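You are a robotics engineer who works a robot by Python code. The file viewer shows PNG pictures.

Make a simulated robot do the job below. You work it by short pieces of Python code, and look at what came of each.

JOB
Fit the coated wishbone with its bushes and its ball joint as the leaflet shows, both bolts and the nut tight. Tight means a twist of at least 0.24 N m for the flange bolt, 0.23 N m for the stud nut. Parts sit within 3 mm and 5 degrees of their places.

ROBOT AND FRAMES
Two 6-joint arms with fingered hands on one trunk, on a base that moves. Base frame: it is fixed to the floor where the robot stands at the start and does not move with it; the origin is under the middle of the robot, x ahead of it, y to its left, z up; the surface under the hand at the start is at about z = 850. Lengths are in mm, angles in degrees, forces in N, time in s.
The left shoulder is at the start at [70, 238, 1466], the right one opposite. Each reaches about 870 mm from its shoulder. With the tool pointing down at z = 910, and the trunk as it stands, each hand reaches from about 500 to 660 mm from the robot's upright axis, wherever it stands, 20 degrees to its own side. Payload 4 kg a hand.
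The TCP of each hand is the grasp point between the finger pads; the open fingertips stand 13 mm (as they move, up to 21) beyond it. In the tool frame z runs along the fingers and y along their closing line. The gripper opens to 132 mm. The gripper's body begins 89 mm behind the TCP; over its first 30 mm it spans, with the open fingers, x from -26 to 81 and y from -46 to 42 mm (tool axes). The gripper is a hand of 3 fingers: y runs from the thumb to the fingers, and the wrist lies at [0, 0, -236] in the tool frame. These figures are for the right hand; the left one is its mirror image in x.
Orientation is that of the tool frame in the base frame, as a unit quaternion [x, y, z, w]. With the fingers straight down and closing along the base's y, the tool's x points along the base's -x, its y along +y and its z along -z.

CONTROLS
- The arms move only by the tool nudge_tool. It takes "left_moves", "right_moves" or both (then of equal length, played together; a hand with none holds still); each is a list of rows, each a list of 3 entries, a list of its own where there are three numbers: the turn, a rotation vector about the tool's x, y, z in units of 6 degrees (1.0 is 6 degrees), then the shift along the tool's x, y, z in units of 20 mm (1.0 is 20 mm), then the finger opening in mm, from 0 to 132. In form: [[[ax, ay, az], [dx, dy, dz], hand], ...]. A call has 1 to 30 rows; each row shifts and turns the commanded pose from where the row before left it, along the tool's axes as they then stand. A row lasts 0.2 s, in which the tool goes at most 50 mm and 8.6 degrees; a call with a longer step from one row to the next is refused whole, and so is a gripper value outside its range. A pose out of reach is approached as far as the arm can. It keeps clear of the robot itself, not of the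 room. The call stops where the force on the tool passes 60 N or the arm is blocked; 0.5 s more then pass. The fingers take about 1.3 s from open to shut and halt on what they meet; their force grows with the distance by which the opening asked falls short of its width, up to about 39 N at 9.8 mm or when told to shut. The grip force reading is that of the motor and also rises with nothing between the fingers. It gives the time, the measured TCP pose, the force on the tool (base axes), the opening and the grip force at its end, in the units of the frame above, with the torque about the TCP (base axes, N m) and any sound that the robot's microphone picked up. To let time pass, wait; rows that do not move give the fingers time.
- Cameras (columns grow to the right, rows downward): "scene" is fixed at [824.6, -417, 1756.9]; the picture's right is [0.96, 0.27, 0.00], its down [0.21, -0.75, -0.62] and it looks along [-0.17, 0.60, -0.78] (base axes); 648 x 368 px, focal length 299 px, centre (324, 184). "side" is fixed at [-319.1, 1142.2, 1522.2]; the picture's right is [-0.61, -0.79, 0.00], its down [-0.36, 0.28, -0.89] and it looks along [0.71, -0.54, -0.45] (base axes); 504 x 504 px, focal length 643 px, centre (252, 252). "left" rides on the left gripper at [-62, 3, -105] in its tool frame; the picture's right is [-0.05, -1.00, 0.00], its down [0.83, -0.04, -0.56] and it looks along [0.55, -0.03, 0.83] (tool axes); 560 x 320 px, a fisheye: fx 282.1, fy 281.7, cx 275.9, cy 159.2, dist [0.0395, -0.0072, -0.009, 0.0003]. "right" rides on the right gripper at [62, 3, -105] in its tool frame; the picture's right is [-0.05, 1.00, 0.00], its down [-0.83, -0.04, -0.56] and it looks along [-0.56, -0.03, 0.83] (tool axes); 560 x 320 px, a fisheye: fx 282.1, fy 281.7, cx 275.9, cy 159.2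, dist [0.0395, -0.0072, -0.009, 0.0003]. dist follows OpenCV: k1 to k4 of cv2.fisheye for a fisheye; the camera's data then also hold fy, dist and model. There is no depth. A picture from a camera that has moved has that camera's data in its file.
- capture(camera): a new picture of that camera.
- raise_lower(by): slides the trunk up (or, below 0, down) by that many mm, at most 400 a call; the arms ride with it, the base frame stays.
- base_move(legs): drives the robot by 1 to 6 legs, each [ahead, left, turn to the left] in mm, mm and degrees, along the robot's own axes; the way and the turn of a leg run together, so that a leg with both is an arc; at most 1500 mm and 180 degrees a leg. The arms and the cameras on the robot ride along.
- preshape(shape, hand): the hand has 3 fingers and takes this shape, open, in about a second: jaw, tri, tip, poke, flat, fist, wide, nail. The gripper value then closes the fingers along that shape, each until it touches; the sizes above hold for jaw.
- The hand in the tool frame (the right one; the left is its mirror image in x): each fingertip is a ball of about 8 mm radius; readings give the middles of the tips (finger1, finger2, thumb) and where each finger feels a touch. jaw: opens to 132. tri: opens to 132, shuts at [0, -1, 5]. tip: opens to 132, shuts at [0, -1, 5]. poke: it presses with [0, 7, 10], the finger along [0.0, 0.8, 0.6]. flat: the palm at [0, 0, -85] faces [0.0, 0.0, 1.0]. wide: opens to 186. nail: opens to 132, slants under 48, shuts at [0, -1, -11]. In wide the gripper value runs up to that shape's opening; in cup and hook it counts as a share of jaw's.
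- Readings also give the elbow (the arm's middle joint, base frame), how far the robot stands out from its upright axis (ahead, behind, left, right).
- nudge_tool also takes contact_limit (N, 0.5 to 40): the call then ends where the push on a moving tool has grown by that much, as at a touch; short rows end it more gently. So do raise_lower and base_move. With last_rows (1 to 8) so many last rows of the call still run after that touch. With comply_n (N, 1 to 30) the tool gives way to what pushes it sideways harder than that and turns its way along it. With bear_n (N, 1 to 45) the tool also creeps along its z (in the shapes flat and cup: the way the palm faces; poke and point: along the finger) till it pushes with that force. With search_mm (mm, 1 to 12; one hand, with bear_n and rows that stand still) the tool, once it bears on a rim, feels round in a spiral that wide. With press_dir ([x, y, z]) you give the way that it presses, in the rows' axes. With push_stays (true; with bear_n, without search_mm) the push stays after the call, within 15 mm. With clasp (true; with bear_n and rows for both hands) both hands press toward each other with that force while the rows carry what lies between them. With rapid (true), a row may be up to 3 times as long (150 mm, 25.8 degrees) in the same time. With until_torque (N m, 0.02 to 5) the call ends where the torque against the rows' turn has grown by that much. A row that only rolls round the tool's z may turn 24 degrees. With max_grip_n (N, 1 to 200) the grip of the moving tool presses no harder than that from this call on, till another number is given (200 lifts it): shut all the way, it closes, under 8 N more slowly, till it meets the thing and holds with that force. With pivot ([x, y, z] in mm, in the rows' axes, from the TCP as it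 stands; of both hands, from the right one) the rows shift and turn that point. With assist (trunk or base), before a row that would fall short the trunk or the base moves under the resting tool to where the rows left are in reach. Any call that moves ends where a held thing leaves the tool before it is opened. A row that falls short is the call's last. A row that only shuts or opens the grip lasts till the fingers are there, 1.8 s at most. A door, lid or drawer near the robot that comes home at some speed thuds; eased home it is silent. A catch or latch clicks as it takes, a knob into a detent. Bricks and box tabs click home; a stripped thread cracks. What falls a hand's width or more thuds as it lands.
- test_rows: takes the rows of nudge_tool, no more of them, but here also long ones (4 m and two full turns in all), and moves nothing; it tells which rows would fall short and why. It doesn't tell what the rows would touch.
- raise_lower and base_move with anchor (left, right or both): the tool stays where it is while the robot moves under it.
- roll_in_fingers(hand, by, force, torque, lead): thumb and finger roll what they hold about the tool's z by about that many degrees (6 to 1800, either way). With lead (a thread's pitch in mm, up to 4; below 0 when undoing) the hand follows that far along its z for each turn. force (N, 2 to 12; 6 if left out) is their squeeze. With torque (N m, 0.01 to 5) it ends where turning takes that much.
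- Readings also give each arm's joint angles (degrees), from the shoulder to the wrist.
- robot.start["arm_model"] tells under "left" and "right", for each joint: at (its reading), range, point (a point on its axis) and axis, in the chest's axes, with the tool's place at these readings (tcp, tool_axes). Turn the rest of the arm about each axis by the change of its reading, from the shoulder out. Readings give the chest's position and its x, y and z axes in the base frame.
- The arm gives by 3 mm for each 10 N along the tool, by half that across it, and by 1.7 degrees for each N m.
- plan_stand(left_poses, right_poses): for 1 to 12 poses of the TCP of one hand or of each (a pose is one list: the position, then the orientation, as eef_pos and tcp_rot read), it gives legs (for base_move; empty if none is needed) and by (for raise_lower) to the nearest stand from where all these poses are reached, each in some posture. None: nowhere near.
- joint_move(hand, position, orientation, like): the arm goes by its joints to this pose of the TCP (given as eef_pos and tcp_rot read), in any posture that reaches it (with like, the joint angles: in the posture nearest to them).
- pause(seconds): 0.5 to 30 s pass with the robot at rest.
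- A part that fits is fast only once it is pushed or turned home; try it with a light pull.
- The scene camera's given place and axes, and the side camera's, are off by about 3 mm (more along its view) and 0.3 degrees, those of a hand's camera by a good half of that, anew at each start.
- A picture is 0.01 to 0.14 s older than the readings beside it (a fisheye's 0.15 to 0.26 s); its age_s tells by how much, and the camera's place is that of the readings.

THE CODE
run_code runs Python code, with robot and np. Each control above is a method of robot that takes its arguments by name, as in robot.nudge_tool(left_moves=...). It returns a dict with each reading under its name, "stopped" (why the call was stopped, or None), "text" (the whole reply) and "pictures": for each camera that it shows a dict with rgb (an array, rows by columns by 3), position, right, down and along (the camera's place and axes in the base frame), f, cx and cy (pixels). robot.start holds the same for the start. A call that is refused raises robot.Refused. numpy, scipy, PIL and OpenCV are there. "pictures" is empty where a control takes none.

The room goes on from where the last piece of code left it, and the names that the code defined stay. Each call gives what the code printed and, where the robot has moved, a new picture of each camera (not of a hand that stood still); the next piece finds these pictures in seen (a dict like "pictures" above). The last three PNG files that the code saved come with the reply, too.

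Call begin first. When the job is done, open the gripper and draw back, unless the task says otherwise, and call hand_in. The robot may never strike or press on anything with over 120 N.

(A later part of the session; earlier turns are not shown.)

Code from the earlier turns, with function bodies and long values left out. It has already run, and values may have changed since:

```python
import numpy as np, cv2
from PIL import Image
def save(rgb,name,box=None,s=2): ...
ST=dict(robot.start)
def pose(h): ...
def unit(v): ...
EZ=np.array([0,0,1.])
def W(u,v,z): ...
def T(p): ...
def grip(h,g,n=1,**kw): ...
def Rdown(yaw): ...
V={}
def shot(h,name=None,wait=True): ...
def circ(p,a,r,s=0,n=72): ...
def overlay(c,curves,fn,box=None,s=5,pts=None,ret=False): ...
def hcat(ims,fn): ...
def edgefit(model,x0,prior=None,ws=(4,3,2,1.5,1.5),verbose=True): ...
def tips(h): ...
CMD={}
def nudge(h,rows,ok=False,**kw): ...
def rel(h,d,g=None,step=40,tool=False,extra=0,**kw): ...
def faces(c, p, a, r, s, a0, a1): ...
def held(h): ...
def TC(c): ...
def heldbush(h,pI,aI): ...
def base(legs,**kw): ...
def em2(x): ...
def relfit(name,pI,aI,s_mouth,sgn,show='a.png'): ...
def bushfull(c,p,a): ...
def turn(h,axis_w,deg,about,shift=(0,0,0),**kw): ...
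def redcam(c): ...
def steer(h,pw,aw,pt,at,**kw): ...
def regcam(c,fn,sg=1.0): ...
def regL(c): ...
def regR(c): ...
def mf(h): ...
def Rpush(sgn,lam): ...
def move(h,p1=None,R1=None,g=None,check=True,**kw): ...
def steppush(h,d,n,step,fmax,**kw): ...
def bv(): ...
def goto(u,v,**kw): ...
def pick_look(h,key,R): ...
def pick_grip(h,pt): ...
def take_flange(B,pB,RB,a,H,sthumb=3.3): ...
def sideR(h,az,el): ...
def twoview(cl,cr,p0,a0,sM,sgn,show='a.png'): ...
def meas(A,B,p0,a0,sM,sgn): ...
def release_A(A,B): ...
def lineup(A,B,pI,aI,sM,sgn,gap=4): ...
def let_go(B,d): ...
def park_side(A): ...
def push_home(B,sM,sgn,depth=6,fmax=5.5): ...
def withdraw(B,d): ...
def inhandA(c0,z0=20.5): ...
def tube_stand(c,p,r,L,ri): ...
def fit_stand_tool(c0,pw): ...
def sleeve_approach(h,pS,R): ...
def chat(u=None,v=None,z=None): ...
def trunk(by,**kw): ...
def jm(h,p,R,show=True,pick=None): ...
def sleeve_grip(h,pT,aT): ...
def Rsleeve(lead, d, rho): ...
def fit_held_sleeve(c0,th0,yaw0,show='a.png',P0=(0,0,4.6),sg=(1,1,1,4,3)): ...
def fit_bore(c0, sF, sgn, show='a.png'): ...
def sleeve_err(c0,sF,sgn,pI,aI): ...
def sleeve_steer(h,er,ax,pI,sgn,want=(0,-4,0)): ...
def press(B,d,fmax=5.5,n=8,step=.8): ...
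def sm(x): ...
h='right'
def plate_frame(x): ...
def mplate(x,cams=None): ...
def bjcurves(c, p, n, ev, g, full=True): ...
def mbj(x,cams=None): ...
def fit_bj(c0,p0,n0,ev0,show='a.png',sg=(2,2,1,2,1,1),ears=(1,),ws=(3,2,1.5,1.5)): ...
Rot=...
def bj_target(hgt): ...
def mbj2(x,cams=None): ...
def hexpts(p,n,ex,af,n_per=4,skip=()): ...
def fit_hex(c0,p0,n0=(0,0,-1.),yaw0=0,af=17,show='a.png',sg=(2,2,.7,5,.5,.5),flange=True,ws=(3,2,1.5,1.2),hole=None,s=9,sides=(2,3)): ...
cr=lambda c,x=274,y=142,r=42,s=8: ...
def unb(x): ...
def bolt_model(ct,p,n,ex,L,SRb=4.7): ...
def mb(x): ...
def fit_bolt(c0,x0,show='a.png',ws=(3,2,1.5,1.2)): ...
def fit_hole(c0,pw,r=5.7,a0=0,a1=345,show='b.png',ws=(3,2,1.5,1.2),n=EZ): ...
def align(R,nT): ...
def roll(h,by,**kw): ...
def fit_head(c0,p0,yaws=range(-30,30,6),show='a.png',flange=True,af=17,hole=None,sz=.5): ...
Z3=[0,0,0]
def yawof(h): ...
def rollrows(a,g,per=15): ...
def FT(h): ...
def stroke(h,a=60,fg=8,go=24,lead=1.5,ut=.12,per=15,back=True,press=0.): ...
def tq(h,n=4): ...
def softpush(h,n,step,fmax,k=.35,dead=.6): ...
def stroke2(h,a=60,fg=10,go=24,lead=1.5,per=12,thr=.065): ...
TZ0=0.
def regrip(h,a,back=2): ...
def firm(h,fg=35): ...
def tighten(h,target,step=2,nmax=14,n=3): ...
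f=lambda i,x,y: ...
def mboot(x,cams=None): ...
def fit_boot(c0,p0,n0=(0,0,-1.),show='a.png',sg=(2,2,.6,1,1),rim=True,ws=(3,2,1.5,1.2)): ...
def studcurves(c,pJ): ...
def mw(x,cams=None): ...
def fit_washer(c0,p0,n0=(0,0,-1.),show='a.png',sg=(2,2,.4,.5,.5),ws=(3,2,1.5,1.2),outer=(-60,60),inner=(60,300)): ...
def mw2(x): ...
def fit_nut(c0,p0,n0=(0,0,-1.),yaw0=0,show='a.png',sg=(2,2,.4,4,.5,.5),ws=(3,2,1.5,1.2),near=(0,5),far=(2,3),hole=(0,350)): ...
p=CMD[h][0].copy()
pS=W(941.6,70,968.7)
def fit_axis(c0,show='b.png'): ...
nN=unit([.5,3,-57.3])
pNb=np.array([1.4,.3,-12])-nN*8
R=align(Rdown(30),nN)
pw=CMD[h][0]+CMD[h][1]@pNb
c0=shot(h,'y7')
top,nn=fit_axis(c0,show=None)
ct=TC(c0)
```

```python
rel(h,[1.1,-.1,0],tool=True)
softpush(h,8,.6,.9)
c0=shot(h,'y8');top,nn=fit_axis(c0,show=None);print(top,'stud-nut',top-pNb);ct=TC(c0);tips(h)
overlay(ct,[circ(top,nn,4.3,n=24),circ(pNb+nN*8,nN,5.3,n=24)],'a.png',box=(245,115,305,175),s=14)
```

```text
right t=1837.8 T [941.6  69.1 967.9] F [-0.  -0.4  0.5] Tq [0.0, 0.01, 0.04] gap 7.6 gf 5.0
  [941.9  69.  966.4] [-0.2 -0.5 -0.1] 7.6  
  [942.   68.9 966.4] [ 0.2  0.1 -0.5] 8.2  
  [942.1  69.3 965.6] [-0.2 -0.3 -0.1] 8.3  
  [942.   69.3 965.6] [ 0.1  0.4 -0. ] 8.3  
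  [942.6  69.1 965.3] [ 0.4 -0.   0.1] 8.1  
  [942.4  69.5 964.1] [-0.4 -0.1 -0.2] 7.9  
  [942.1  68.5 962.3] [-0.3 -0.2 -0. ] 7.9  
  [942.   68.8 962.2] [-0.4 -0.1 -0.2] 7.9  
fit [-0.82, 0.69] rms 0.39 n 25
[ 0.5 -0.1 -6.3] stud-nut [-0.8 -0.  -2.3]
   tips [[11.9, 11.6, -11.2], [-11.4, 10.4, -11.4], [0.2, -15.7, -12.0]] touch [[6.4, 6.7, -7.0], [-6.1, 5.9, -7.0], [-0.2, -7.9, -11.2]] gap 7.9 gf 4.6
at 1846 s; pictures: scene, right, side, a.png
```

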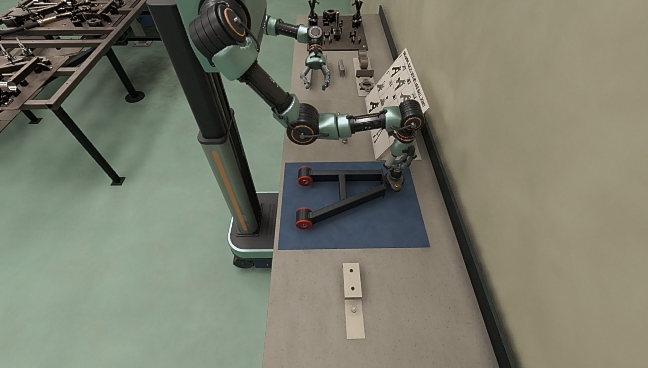

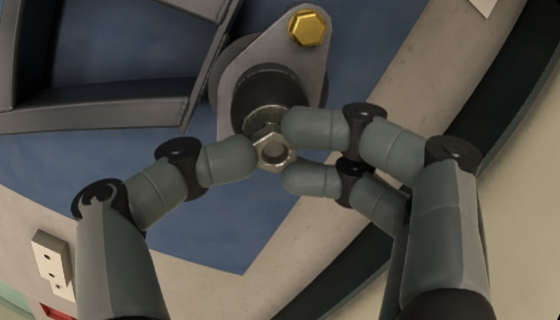

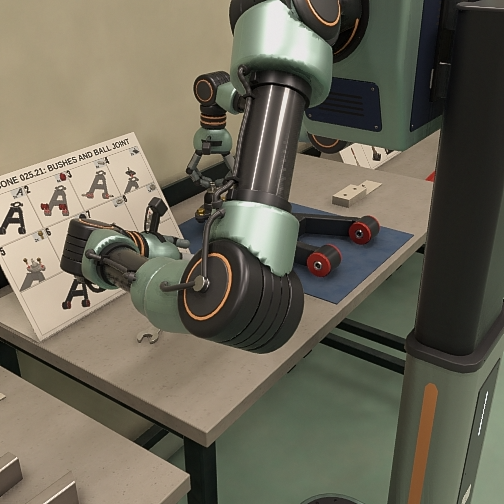

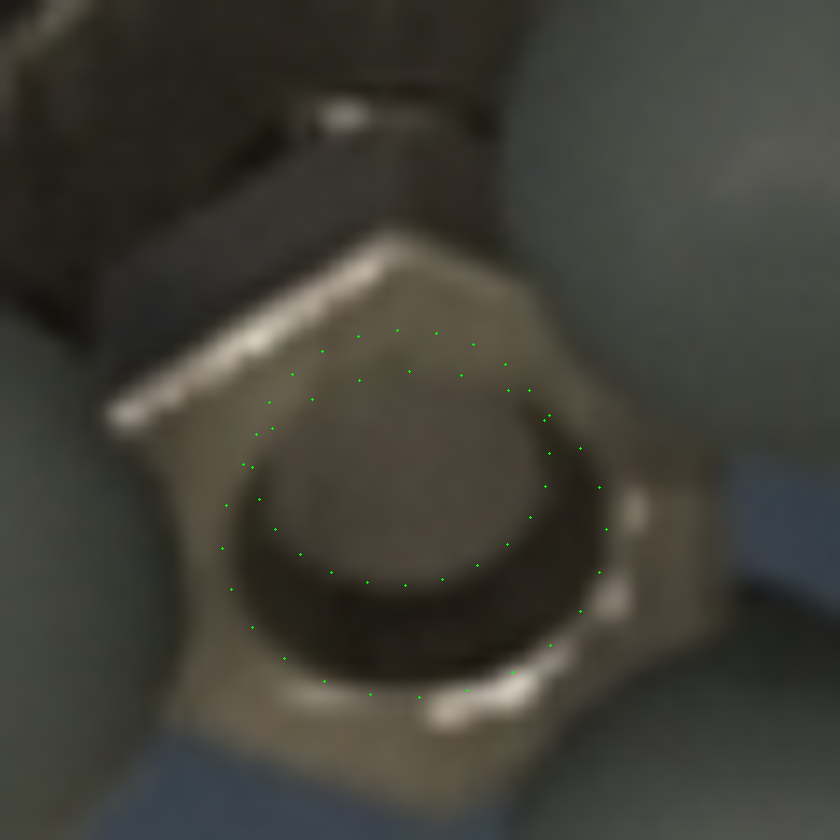

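```python
softpush(h,14,.6,2.5)
c0=shot(h,'y9');top,nn=fit_axis(c0,show=None);print(top,'stud-nut',top-pNb);ct=TC(c0);tips(h)
overlay(ct,[circ(top,nn,4.3,n=24),circ(pNb+nN*8,nN,5.3,n=24)],'a.png',box=(245,115,305,175),s=14)
```

```text
[942.8  68.2 961.6] [-0.2 -1.4  0.5] 7.8  
  [942.8  68.1 961.4] [-0.8  0.1  2. ] 7.9  
  [942.4  68.  961.4] [1.5 0.1 2.2] 7.7  
  [942.2  69.1 960.7] [1.2 0.4 3.3] 7.7  
fit [-0.07, -0.42] rms 0.34 n 25
[ 1.1  0.8 -8.7] stud-nut [-0.3  0.9 -4.7]
   tips [[11.9, 11.6, -11.2], [-11.4, 10.4, -11.4], [0.2, -15.7, -12.0]] touch [[5.8, 7.4, -6.7], [-7.1, 5.5, -6.3], [0.0, -8.5, -12.2]] gap 7.7 gf 5.0
at 1850 s; pictures: scene, side, a.png
```

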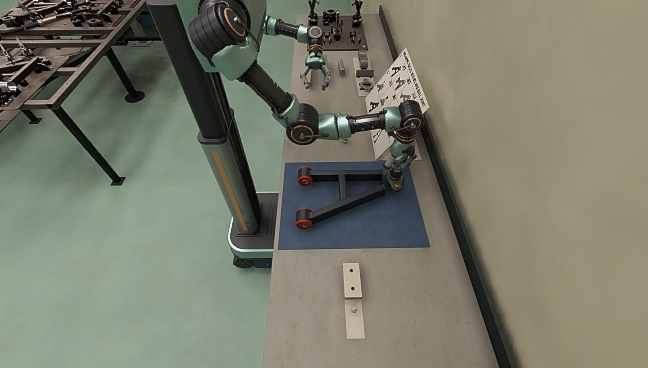

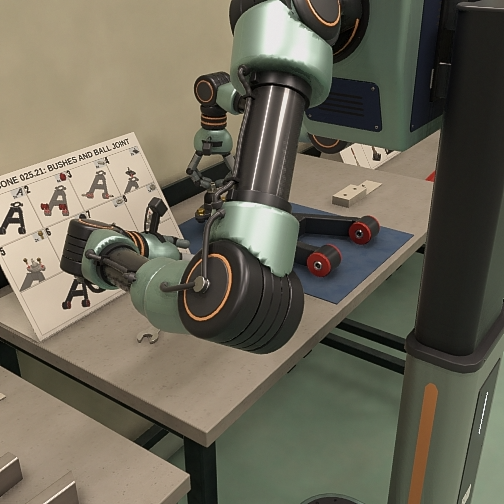

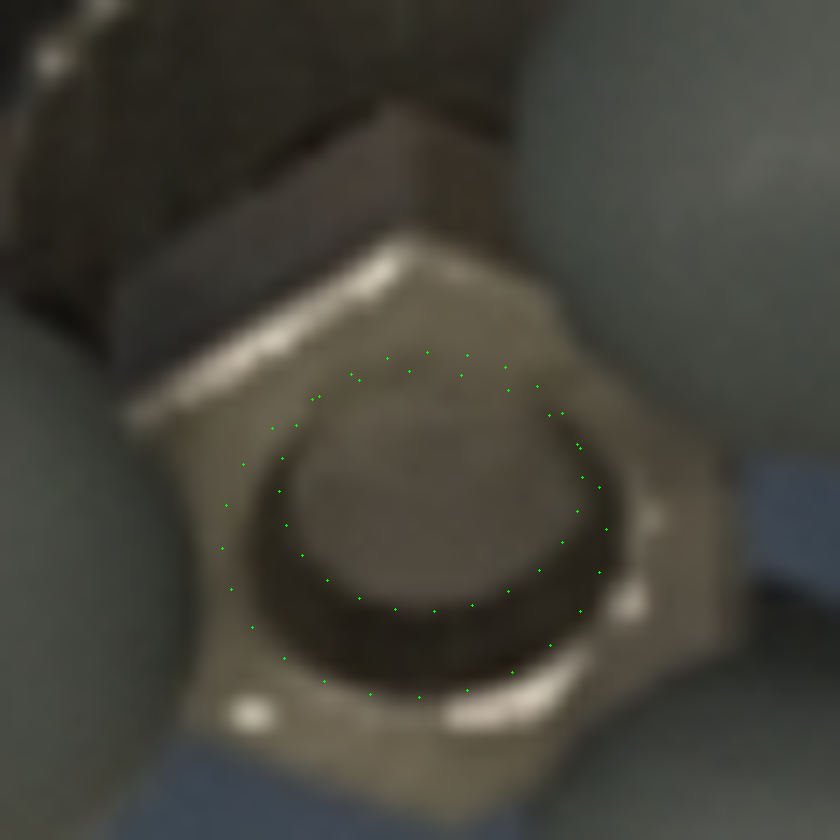

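```python
pc=np.array([1.1,1.,-8]);rel(h,[0,0,.6],ok=True)
for i in range(6):
    p,R,_=CMD[h];pw=p+R@pc;R2=Rot.from_rotvec(-EZ*np.radians(10)).as_matrix()@R
    move(h,pw-R2@pc-EZ*.04,R2,astep=5,quiet=True,check=False);F,tz,sd=tq(h,1);print('%.0f'%yawof(h),F,'%.2f'%tz,ST[h+'_finger_gap'])
    if np.linalg.norm(F)>7: break
rel(h,[0,0,.6],ok=True);grip(h,26,n=2,ok=True)
p,R,_=CMD[h];pw=p+R@pc;R2=Rdown(-30);move(h,pw-R2@np.array([0,.8,-7.2]),R2,astep=3)
c0=shot(h,'y10');pN,nN2,yN=fit_nut(c0,[0,.8,-11.2],hole=(-90,90));top,nn=fit_axis(c0,show=None);print(top)
```

```text
right t=1850.0 T [942.2  69.1 960.7] F [ 0.8 -2.1  1.6] Tq [0.03, -0.03, -0.01] gap 7.7 gf 5.1
20 [ 1.9 -1.9 -0.6] -0.04 7.6
10 [ 1.2 -0.  -1.8] -0.00 8.0
0 [ 0.8  0.1 -2.1] -0.02 8.4
-10 [ 1.   0.2 -0.3] -0.01 8.3
-20 [ 1.9  1.9 -1.5] -0.02 8.4
-30 [ 0.3  2.9 -0.1] 0.00 8.1
right t=1859.1 T [942.   69.3 960.4] F [ 3.6 -1.4 -0.3] Tq [-0.01, -0.02, 0.02] gap 8.2 gf 5.5
right t=1861.3 T [942.   70.1 962.6] err [ 0.1 -0.   0.8] ang 0.1 F [ 0.6 -0.6  0. ] gap 25.8 gf 0.1
fit [0.92, 0.48, -0.69, -1.64, 0.06, 0.0] rms 0.53 n 60
top [  0.9   1.3 -11.9] n [ -0.    0.1 -57.3] yaw -1.6
fit [0.32, -1.74] rms 0.60 n 25
[ 0.   1.4 -6.8]
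at 1862 s; pictures: scene, right, side, a.png
```

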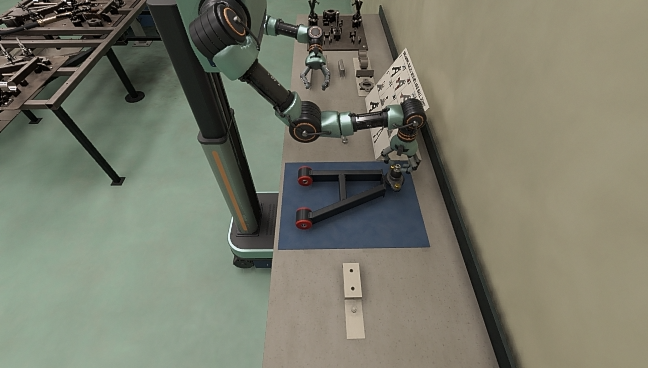

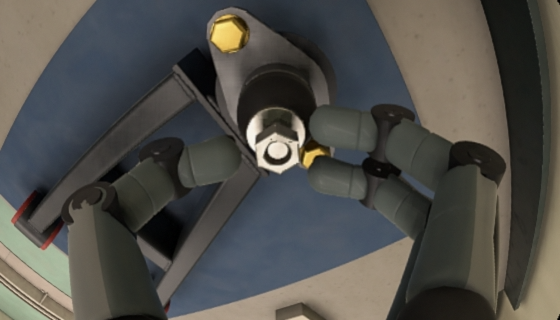

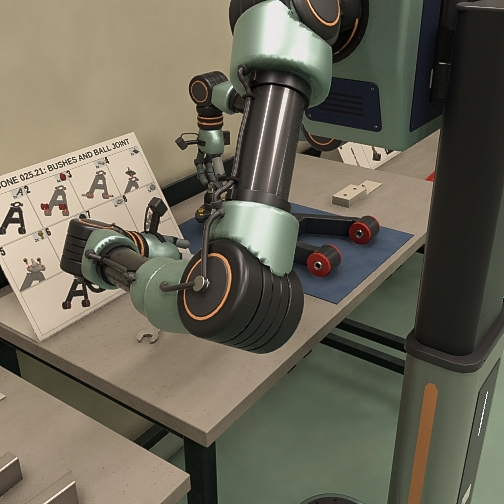

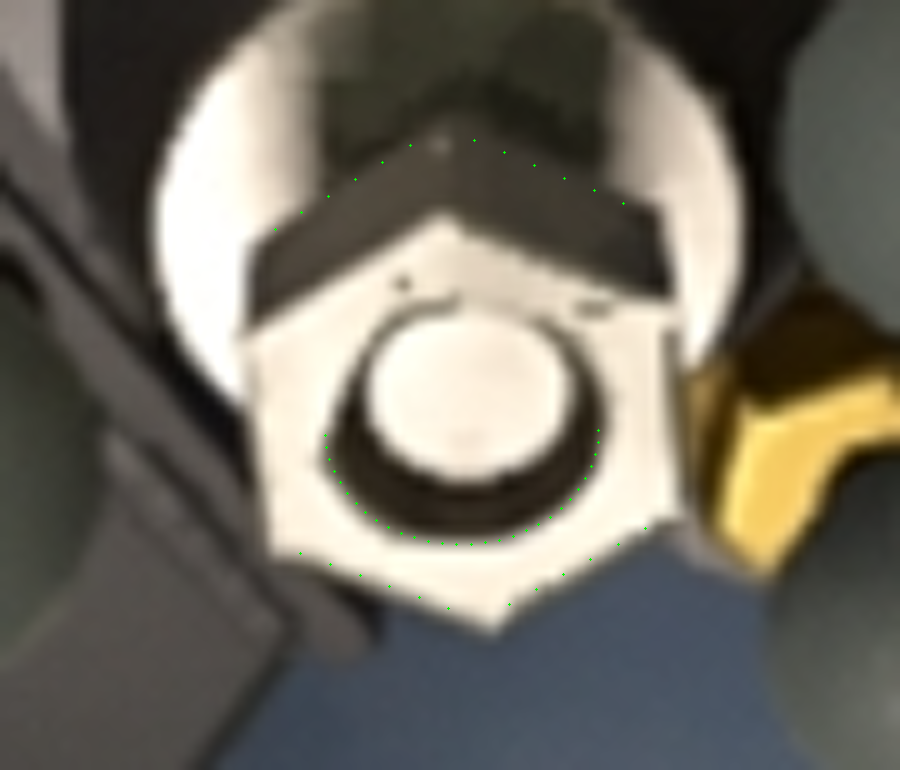

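```python
rel(h,[.5,1.1,0],tool=True,g=24);nudge(h,rollrows(-120,24,20));c0=shot(h,'y11');print(T(CMD[h][0]))
for i in range(6):
    if stroke2(h,a=120,fg=8,per=15): break
c0=shot(h,'y12');hcat([cr(V['y11'],274,125,r=55,s=6),cr(c0,274,125,r=55,s=6)],'a.png');print(T(CMD[h][0]))
```

```text
right t=1862.3 T [942.6  69.2 961.3] F [ 0.3 -0.1  0.1] Tq [-0.02, -0.04, -0.01] gap 25.0 gf 0.1
[943.1  69.8 961.8]
yaw 90>-30 gap 7.9>6.9 F [-2.5  2.1 -0.6] twist 0.013 z 961.1  
yaw 90>-30 gap 8.3>6.7 F [-2.6  1.7 -2.7] twist 0.020 z 961.4  
yaw 90>-30 gap 9.4>6.8 F [-3.  -0.2 -3. ] twist 0.023 z 961.1  
yaw 90>-30 gap 9.8>7.5 F [-3.1  2.  -1.1] twist 0.033 z 960.2  
yaw 90>-30 gap 9.0>7.5 F [-1.9  2.8  0.2] twist 0.040 z 959.4  
yaw 90>-30 gap 9.0>7.7 F [-2.2  2.  -1. ] twist 0.013 z 959.4  
[943.   69.9 959.1]
at 1912 s; pictures: scene, right, side, a.png
```

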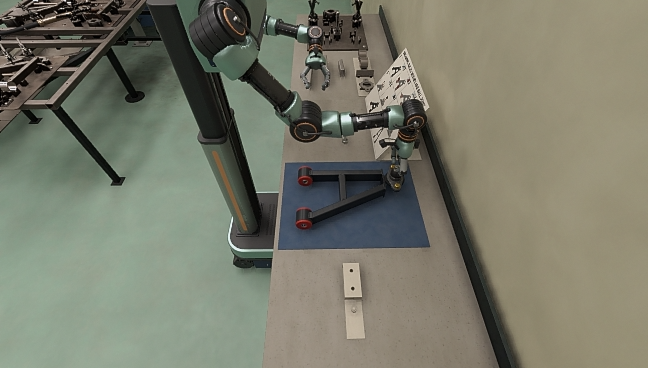

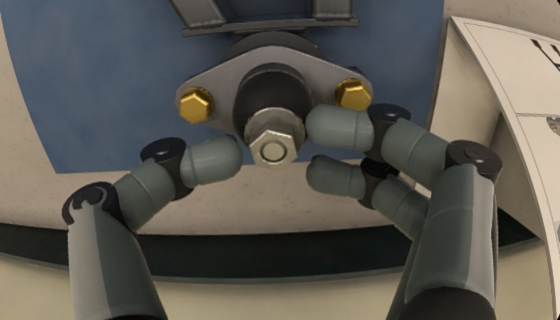

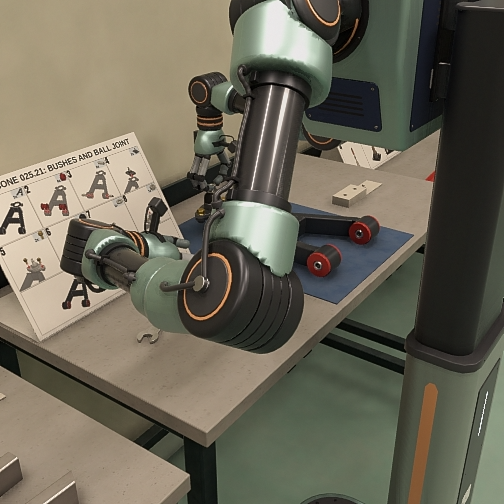

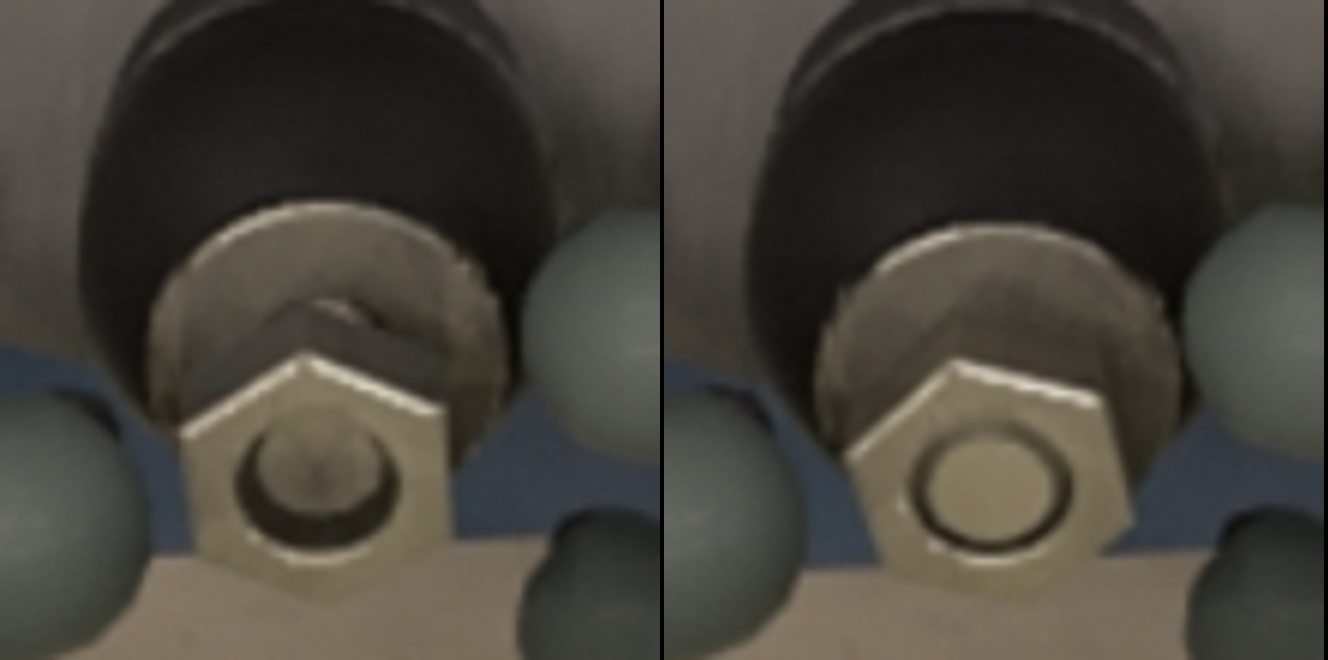

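```python
rel(h,[.2,-.5,0],tool=True)
for i in range(16):
    if stroke2(h,a=120,fg=8,per=15,lead=1.5 if i<11 else 0,thr=.06): break
tips(h);print(T(CMD[h][0]))
c0=shot(h,'y13');save(c0['rgb'],'a.png',box=(215,80,335,190),s=7)
```

```text
right t=1912.7 T [942.   69.1 958.5] F [ 0.2  0.  -0.2] Tq [-0.0, 0.05, 0.01] gap 23.1 gf 0.0
yaw 90>-30 gap 9.0>8.1 F [-2.3  2.4 -0.1] twist 0.007 z 957.1  
yaw 90>-31 gap 9.2>8.1 F [-2.5  1.5 -0.7] twist 0.007 z 957.6  
yaw 90>-30 gap 9.4>8.3 F [ 0.3  3.  -0.4] twist -0.000 z 957.7  
yaw 90>-30 gap 10.0>8.6 F [-2.9  1.4 -0.6] twist 0.003 z 957.6  
yaw 90>-30 gap 8.8>8.1 F [-1.1  1.8 -2.6] twist 0.003 z 956.6  
yaw 90>-30 gap 8.4>8.4 F [-1.6  0.6 -1.9] twist 0.020 z 955.7  
yaw 90>-30 gap 8.4>8.2 F [-0.9  2.8 -1.9] twist 0.023 z 956.5  
yaw 90>-30 gap 9.1>8.1 F [-2.1  0.3 -0.6] twist -0.003 z 955.2  
yaw 90>-30 gap 8.3>6.8 F [ 2.8  1.2 -3.7] twist 0.080 z 956.3  
   tips [[12.2, 7.2, -11.6], [-12.2, 10.5, -8.4], [-0.4, -15.3, -11.7]] touch [[6.8, 3.9, -7.2], [-7.2, 6.1, -3.3], [-2.1, -9.6, -7.0]] gap 6.8 gf 7.9
[943.2  69.3 954.1]
at 1979 s; pictures: scene, right, side, a.png
```

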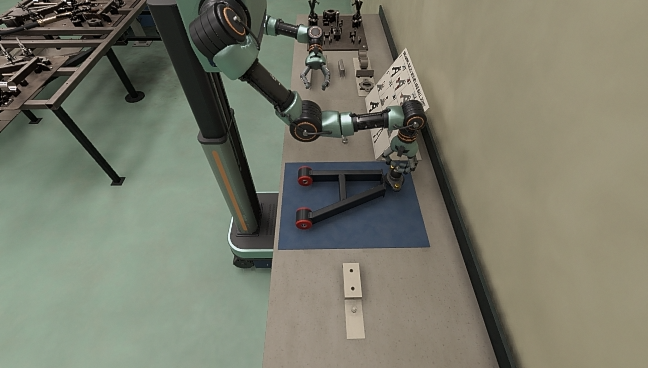

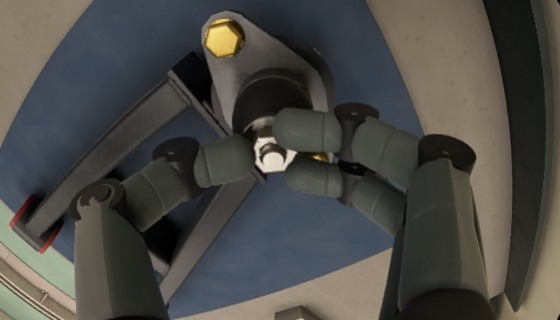

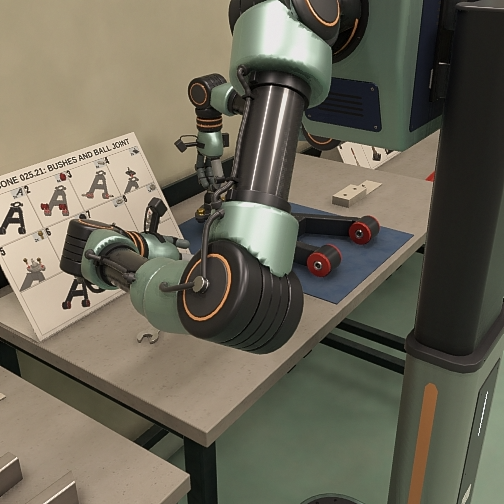

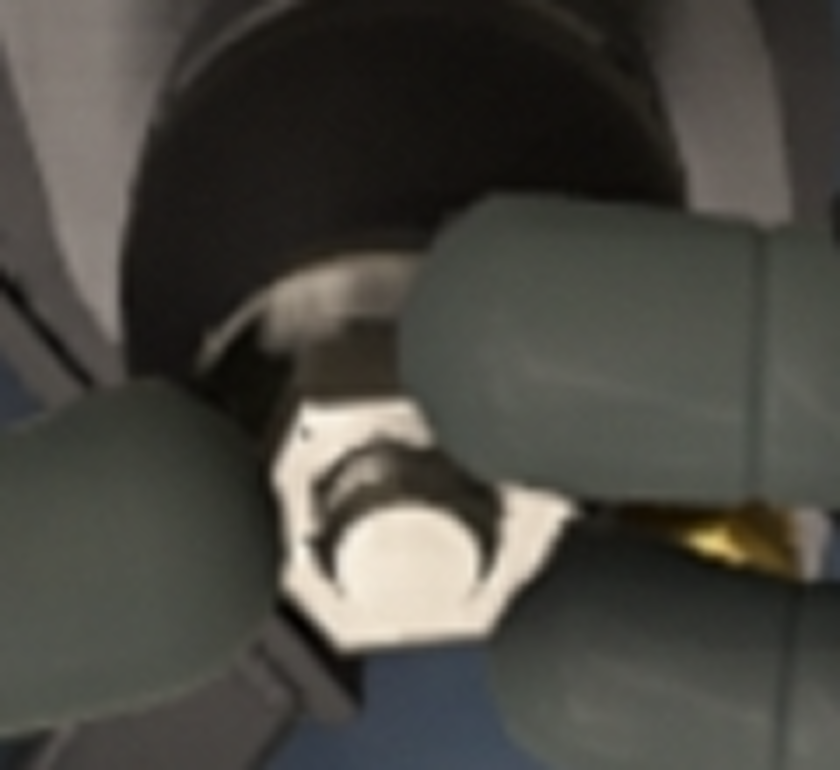

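```python
nudge(h,[[Z3,Z3,26]]*2,ok=True);nudge(h,rollrows(-90,26,15)+[[Z3,Z3,26]]*2,ok=True);print(FT(h),yawof(h),T(CMD[h][0]),T(pose(h)[0]))
c0=shot(h,'y14');pN,nN2,yN=fit_nut(c0,[0,0,-11.],hole=(100,260));top,nn=fit_axis(c0);print(top)
```

```text
(array([-0.3, -0.1,  0.3]), array([ 0.,  0., -0.])) 60.28399105142448 [943.2  69.3 954.6] [943.   68.5 955.2]
fit [0.13, 0.55, 0.06, -1.9, -0.03, -0.33] rms 0.50 n 42
top [  0.1   0.6 -10.9] n [  0.3  -0.  -57.3] yaw -1.9
fit [-1.13, 0.16] rms 0.36 n 24
[  0.8   0.6 -14.1]
at 1983 s; pictures: scene, right, side, a.png, b.png
```

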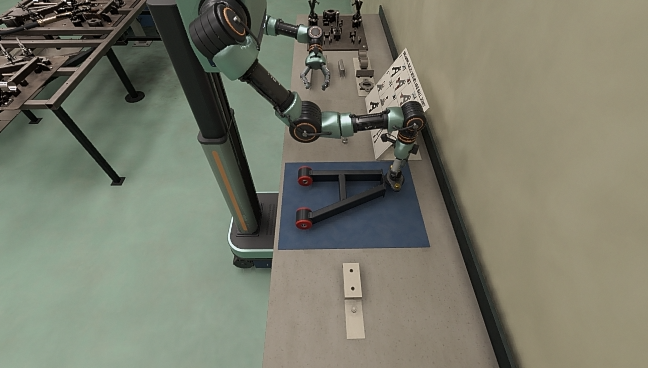

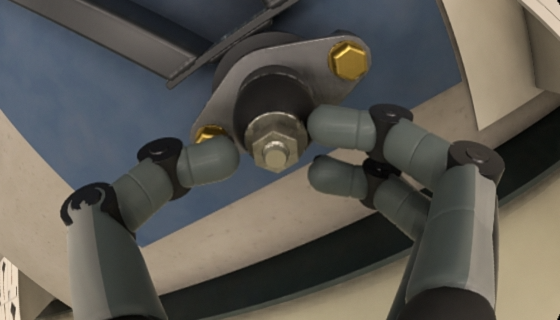

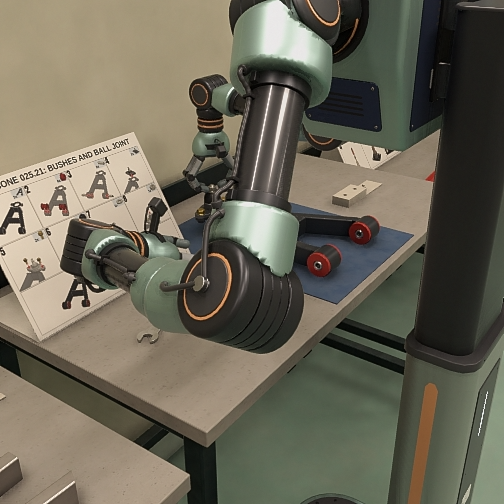

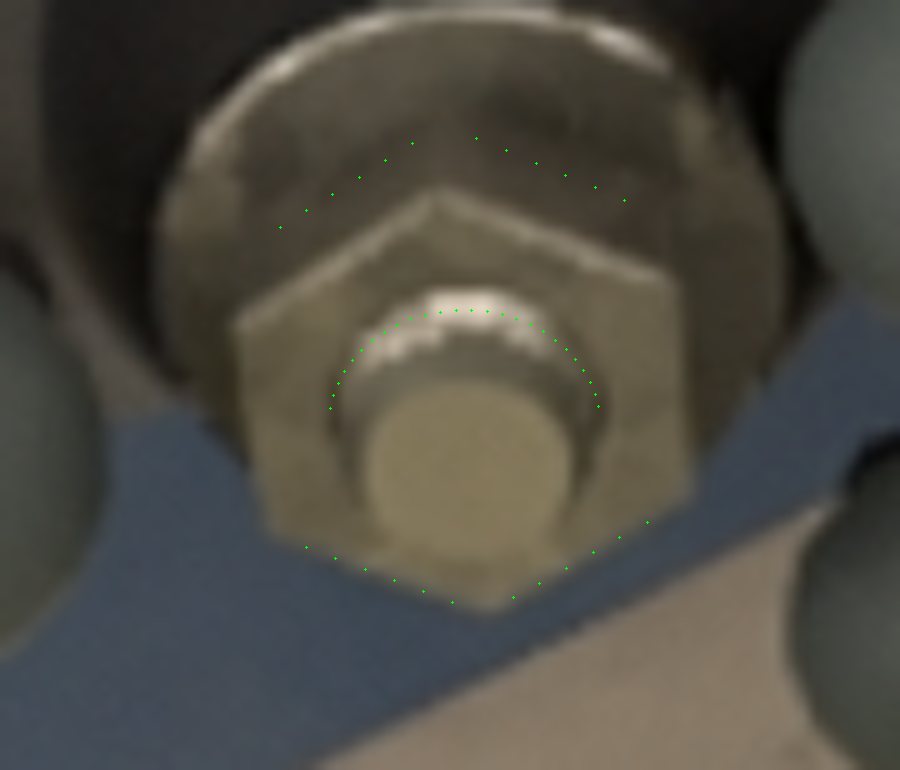

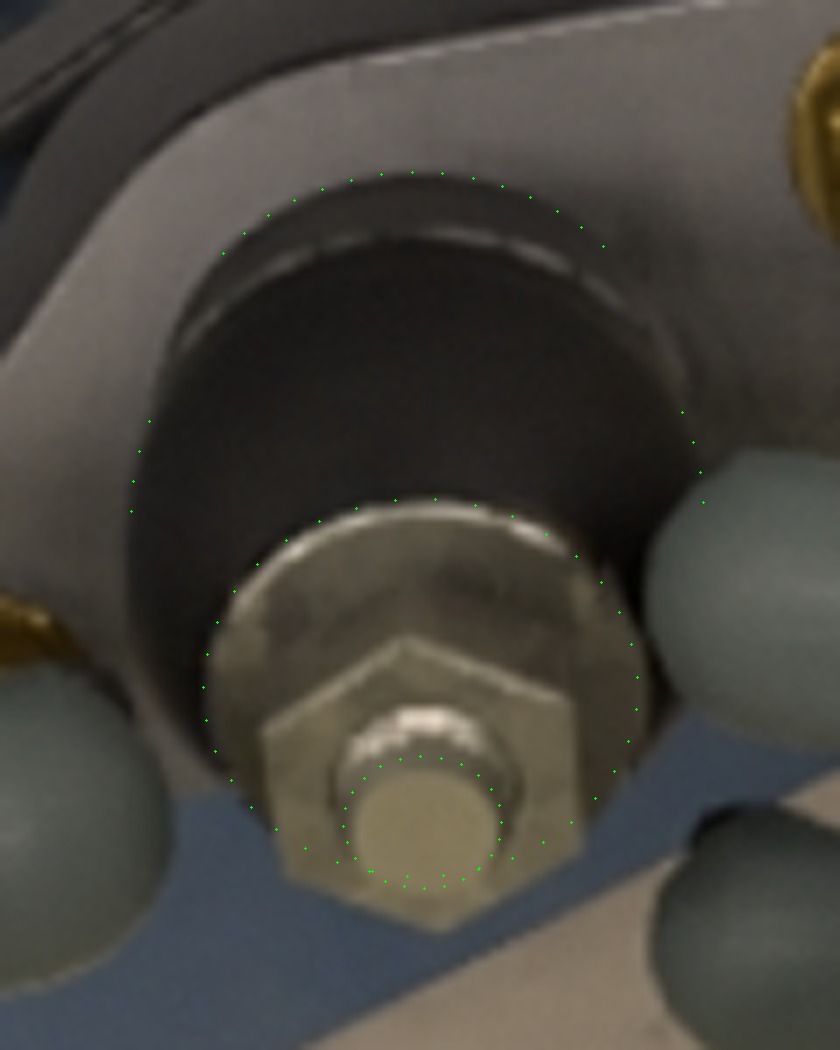

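```python
nudge(h,rollrows(-4,24,15));rel(h,[.6,0,1.2],tool=True,g=24,extra=2);print(FT(h)[0])
grip(h,0,max_grip_n=10,n=2);tips(h);print(FT(h)[0])
grip(h,0,max_grip_n=30,n=3);tips(h);print(tq(h));tips(h)
```

```text
right t=1984.3 T [941.9  69.6 953.3] F [-0.4 -0.1 -0.4] Tq [0.01, -0.02, 0.01] gap 24.7 gf 0.1
[-0.   0.1 -0.3]
   tips [[11.6, 15.2, -10.4], [-11.1, 14.9, -11.1], [-0.4, -20.1, -12.1]] touch [[7.1, 10.2, -3.2], [-6.9, 10.0, -4.3], [0.1, -12.7, -3.7]] gap 16.3 gf 7.3
[-0.2  0.6 -0.2]
   tips [[11.6, 15.2, -10.4], [-11.1, 14.9, -11.1], [-0.4, -17.9, -11.7]] touch [[7.2, 10.4, -2.6], [-7.1, 9.7, -2.6], [-1.4, -12.8, -3.2]] gap 15.3 gf 21.0
(array([-0.7,  1.3, -0.6]), np.float64(0.012563553942883419), np.float64(0.014799004385658626))
   tips [[11.6, 15.2, -10.4], [-13.1, 15.0, -10.0], [-0.4, -17.9, -11.7]] touch [[6.8, 10.9, -2.9], [-6.3, 10.0, -2.9], [-1.2, -13.1, -2.5]] gap 14.7 gf 21.4
at 1988 s; pictures: scene, right, side
```

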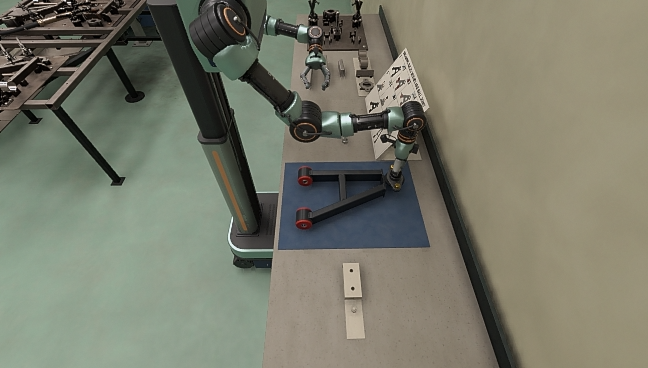

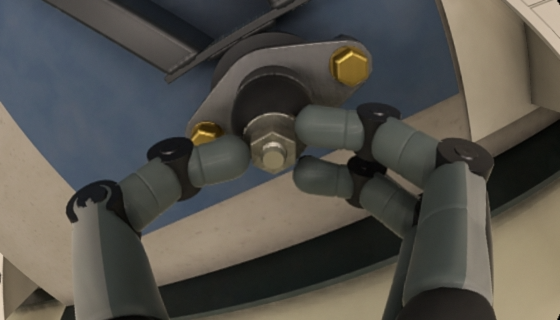

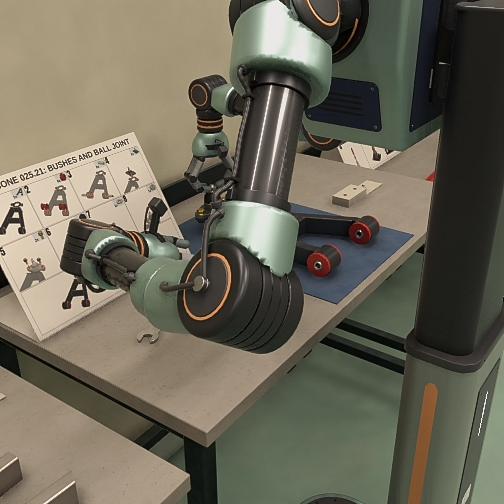

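```python
grip(h,0,max_grip_n=6,n=1,ok=True);grip(h,24,n=2,ok=True);rel(h,[0,.3,-1.4],tool=True,extra=2)
grip(h,0,max_grip_n=10,n=2);tips(h);print(FT(h)[0])
grip(h,0,max_grip_n=30,n=3);tips(h);print(tq(h));tips(h)
c0=shot(h);save(c0['rgb'],'a.png',box=(215,90,335,200),s=7)
```

```text
right t=1991.0 T [941.5  70.4 953.6] F [-0.2  0.2 -0.4] Tq [0.01, -0.01, 0.02] gap 24.3 gf 0.0
   tips [[12.3, 11.8, -12.2], [-12.1, 10.2, -10.6], [-0.1, -16.2, -13.0]] touch [[5.4, 6.8, -11.1], [-5.5, 6.0, -8.9], [0.6, -9.4, -11.8]] gap 10.2 gf 5.6
[-0.2  0.1 -0.2]
   tips [[12.2, 9.7, -11.4], [-11.6, 10.5, -10.4], [0.4, -14.7, -11.9]] touch [[7.0, 4.9, -5.3], [-7.0, 4.6, -3.8], [-1.4, -8.7, -7.9]] gap 6.5 gf 27.8
(array([-1.4, -1.5, -1.6]), np.float64(0.04218989993192853), np.float64(0.01912347387122969))
   tips [[12.2, 9.7, -11.4], [-11.6, 10.5, -10.4], [0.4, -14.7, -11.9]] touch [[7.3, 5.3, -5.3], [-7.6, 5.3, -3.9], [-1.4, -9.5, -7.4]] gap 6.2 gf 29.8
at 1996 s; pictures: scene, right, side, a.png
```

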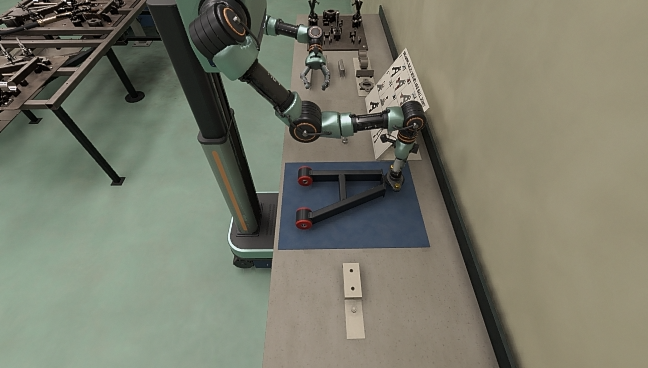

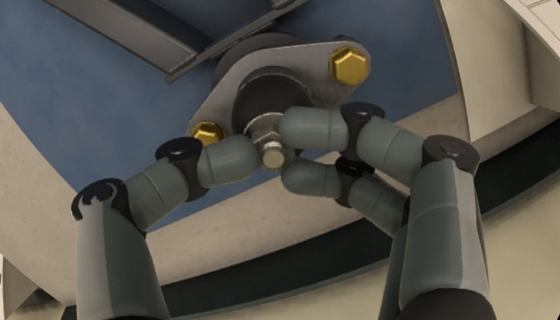

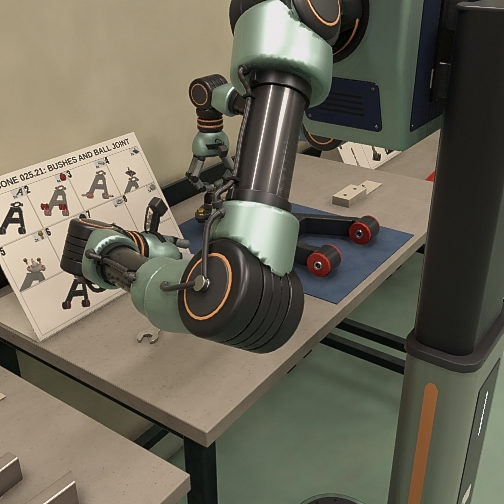

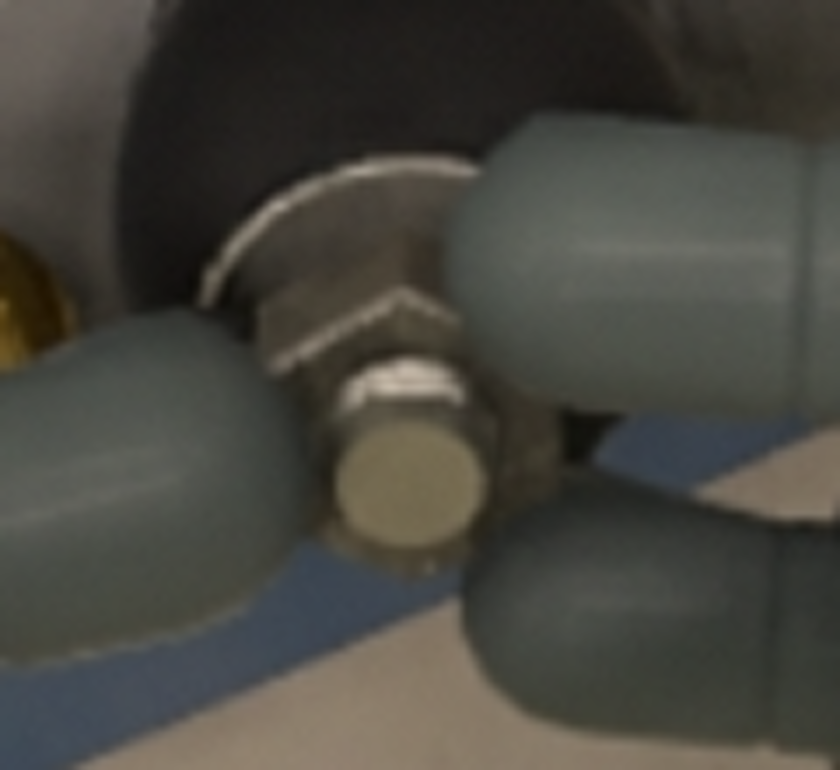

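```python
import inspect
print(yawof('right'))
print(TZ0 if 'TZ0' in globals() else None)
```

```text
63.96593762960271
0.0
at 1996 s; pictures: none, as the robot has not moved
```

```python
tighten('right',.35,step=3,nmax=26)
```

```text
yaw 61.3 F [-0.8 -1.6 -2.8] twist 0.107 +-0.009 gap 6.2 gf 29.4 [[7.1, 4.0, -6.0], [-7.3, 5.0, -5.2], [1.4, -9.4, -8.1]] 
yaw 58.4 F [-0.7 -1.4 -2.5] twist 0.133 +-0.025 gap 6.1 gf 29.9 [[6.3, 3.6, -5.0], [-6.8, 5.7, -3.2], [1.6, -9.2, -7.5]] 
yaw 55.4 F [-0.8 -1.8 -0.1] twist 0.157 +-0.013 gap 5.9 gf 29.8 [[7.4, 3.9, -3.8], [-7.1, 5.7, -4.3], [1.5, -8.7, -7.6]] 
yaw 52.6 F [-0.7 -1.7 -2.6] twist 0.207 +-0.019 gap 5.9 gf 29.5 [[6.8, 4.5, -5.6], [-6.1, 4.8, -2.9], [2.6, -9.0, -6.4]] 
yaw 49.2 F [ 0.6 -3.3 -3.2] twist 0.187 +-0.031 gap 5.9 gf 30.7 [[7.2, 4.4, -4.8], [-7.5, 5.0, -3.8], [2.7, -9.1, -7.5]] 
yaw 46.5 F [-1.  -2.  -2.7] twist 0.213 +-0.017 gap 5.9 gf 30.0 [[6.8, 4.5, -4.4], [-6.7, 4.9, -3.4], [2.0, -8.2, -7.0]] 
yaw 43.2 F [-1.1 -1.8 -2.9] twist 0.216 +-0.021 gap 5.9 gf 29.9 [[6.7, 3.9, -5.3], [-6.7, 5.2, -3.1], [1.7, -9.1, -7.0]] 
yaw 40.5 F [-1.4 -1.2 -0.3] twist 0.227 +-0.009 gap 5.8 gf 29.8 [[7.0, 3.9, -4.8], [-7.4, 5.5, -3.8], [1.3, -8.3, -6.5]] 
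yaw 37.5 F [-1.2 -1.4  0. ] twist 0.227 +-0.017 gap 5.6 gf 30.5 [[6.5, 3.8, -3.7], [-7.3, 5.1, -2.9], [1.6, -8.7, -6.9]] 
yaw 34.5 F [ 1.1 -0.3  0. ] twist 0.223 +-0.029 gap 5.5 gf 30.1 [[6.8, 4.6, -4.4], [-6.9, 5.2, -3.1], [1.9, -8.6, -6.8]] 
yaw 31.6 F [ 1.6 -0.3  0.2] twist 0.217 +-0.021 gap 5.5 gf 30.2 [[6.9, 4.2, -4.6], [-7.4, 6.6, -3.1], [1.7, -9.6, -6.0]] 
yaw 28.4 F [ 2.4 -1.7 -0. ] twist 0.257 +-0.005 gap 5.5 gf 29.9 [[6.6, 3.9, -4.8], [-7.7, 5.8, -3.1], [1.5, -9.9, -6.4]] 
yaw 25.3 F [ 1.7 -0.2 -0.1] twist 0.240 +-0.016 gap 5.5 gf 30.3 [[6.7, 3.6, -4.1], [-7.1, 5.8, -2.8], [2.5, -9.7, -7.2]] 
yaw 22.8 F [ 1.  -2.5 -0. ] twist 0.247 +-0.005 gap 5.5 gf 29.8 [[6.9, 3.0, -5.1], [-6.9, 5.9, -2.4], [1.0, -9.5, -7.2]] 
yaw 19.6 F [-0.9 -1.7 -2.2] twist 0.193 +-0.013 gap 5.5 gf 30.2 [[6.3, 2.4, -6.2], [-7.1, 6.4, -3.3], [1.0, -9.0, -7.2]]
at 2026 s; pictures: scene, right, side
```

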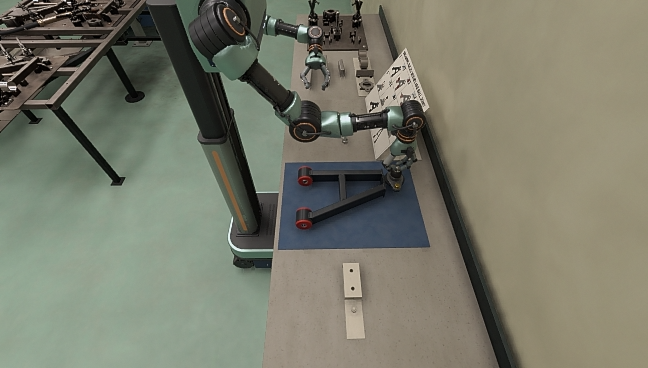

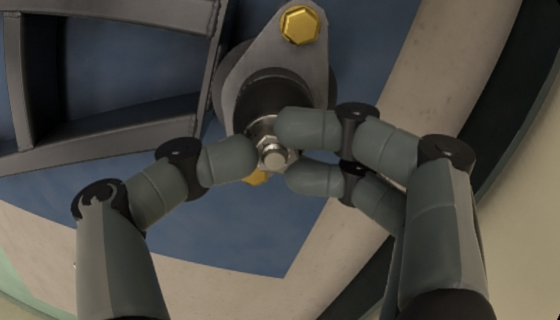

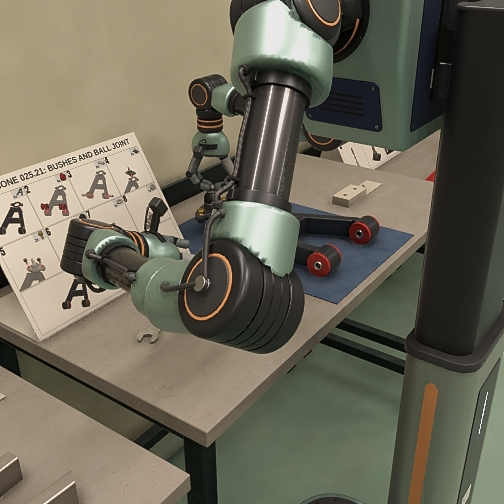

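```python
print(tq('right',6))
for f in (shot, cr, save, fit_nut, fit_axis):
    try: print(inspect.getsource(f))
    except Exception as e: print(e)
c=shot('right','n_t1')
print(type(c))
```

```text
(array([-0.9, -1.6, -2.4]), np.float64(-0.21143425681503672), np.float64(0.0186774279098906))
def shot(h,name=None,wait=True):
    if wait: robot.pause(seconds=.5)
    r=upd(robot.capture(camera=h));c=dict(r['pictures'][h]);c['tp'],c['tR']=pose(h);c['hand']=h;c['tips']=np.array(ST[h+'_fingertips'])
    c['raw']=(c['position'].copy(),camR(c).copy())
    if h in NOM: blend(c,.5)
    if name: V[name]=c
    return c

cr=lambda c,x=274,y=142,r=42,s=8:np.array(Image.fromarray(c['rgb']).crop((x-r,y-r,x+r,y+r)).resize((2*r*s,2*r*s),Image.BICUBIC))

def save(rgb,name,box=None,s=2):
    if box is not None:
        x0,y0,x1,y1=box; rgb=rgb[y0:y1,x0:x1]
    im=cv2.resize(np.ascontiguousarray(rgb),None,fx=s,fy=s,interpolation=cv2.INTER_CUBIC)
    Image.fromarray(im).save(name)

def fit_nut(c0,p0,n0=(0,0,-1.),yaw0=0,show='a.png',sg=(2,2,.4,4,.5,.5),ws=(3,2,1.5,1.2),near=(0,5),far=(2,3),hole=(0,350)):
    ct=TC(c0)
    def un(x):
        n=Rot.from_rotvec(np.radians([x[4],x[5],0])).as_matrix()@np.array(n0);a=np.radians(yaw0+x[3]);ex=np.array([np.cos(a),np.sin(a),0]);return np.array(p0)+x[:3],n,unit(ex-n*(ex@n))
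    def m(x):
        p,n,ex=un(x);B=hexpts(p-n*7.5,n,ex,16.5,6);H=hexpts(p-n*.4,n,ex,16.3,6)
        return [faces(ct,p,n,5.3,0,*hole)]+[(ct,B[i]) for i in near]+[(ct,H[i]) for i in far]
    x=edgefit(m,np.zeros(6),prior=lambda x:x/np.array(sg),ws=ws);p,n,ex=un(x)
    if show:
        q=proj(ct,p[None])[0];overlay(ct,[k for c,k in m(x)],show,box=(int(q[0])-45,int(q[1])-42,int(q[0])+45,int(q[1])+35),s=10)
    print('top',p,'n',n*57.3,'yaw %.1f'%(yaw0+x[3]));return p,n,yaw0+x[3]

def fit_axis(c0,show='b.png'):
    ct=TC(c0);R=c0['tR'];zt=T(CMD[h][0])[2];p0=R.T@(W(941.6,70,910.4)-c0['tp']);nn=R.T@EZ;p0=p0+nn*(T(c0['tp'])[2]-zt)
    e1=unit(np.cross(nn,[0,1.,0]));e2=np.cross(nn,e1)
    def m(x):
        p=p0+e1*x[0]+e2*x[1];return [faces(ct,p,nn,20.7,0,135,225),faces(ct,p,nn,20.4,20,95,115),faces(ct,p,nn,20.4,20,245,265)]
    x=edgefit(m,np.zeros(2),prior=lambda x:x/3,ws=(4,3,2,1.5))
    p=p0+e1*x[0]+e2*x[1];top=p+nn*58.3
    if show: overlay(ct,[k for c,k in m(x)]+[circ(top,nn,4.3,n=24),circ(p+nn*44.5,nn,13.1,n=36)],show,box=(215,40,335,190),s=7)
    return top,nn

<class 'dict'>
at 2030 s; pictures: scene, side
```

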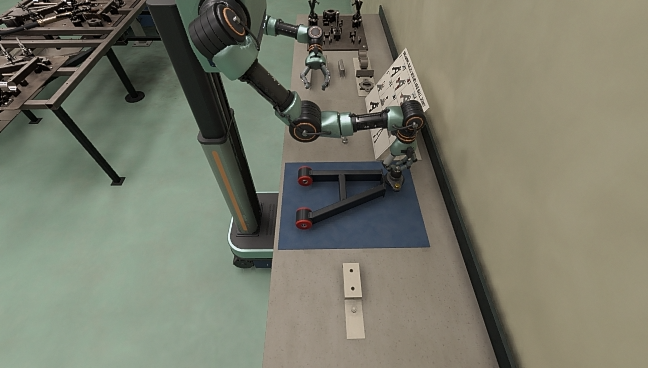

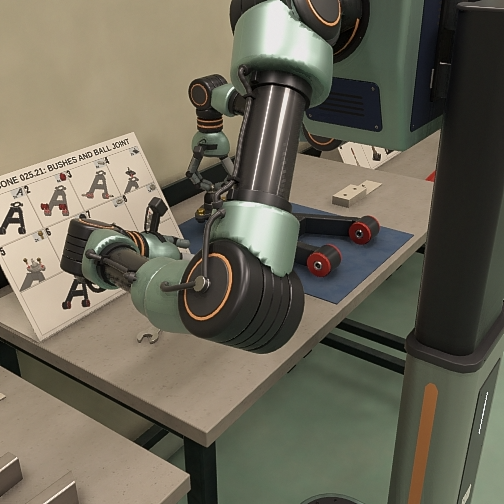

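```python
print(list(V.keys())[-12:])
ks=list(V.keys())[-3:]
Image.fromarray(np.hstack([cr(V[k],274,150,42,7) for k in ks])).save('a.png')
Image.fromarray(cr(V['n_t1'],274,150,42,11)).save('b.png')
for k in ks: print(k, T(V[k]['tp']), np.degrees(np.arctan2(V[k]['tR'][1,1],V[k]['tR'][0,1])))
```

```text
['y4', 'y5', 'y6', 'y7', 'y8', 'y9', 'y10', 'y11', 'y12', 'y13', 'y14', 'n_t1']
y13 [943.6  70.9 956.3] -13.235111559472653
y14 [943.   68.5 955.2] 77.14238981916276
n_t1 [941.2  70.3 954.2] 36.51143411658375
at 2030 s; pictures: a.png, b.png
```

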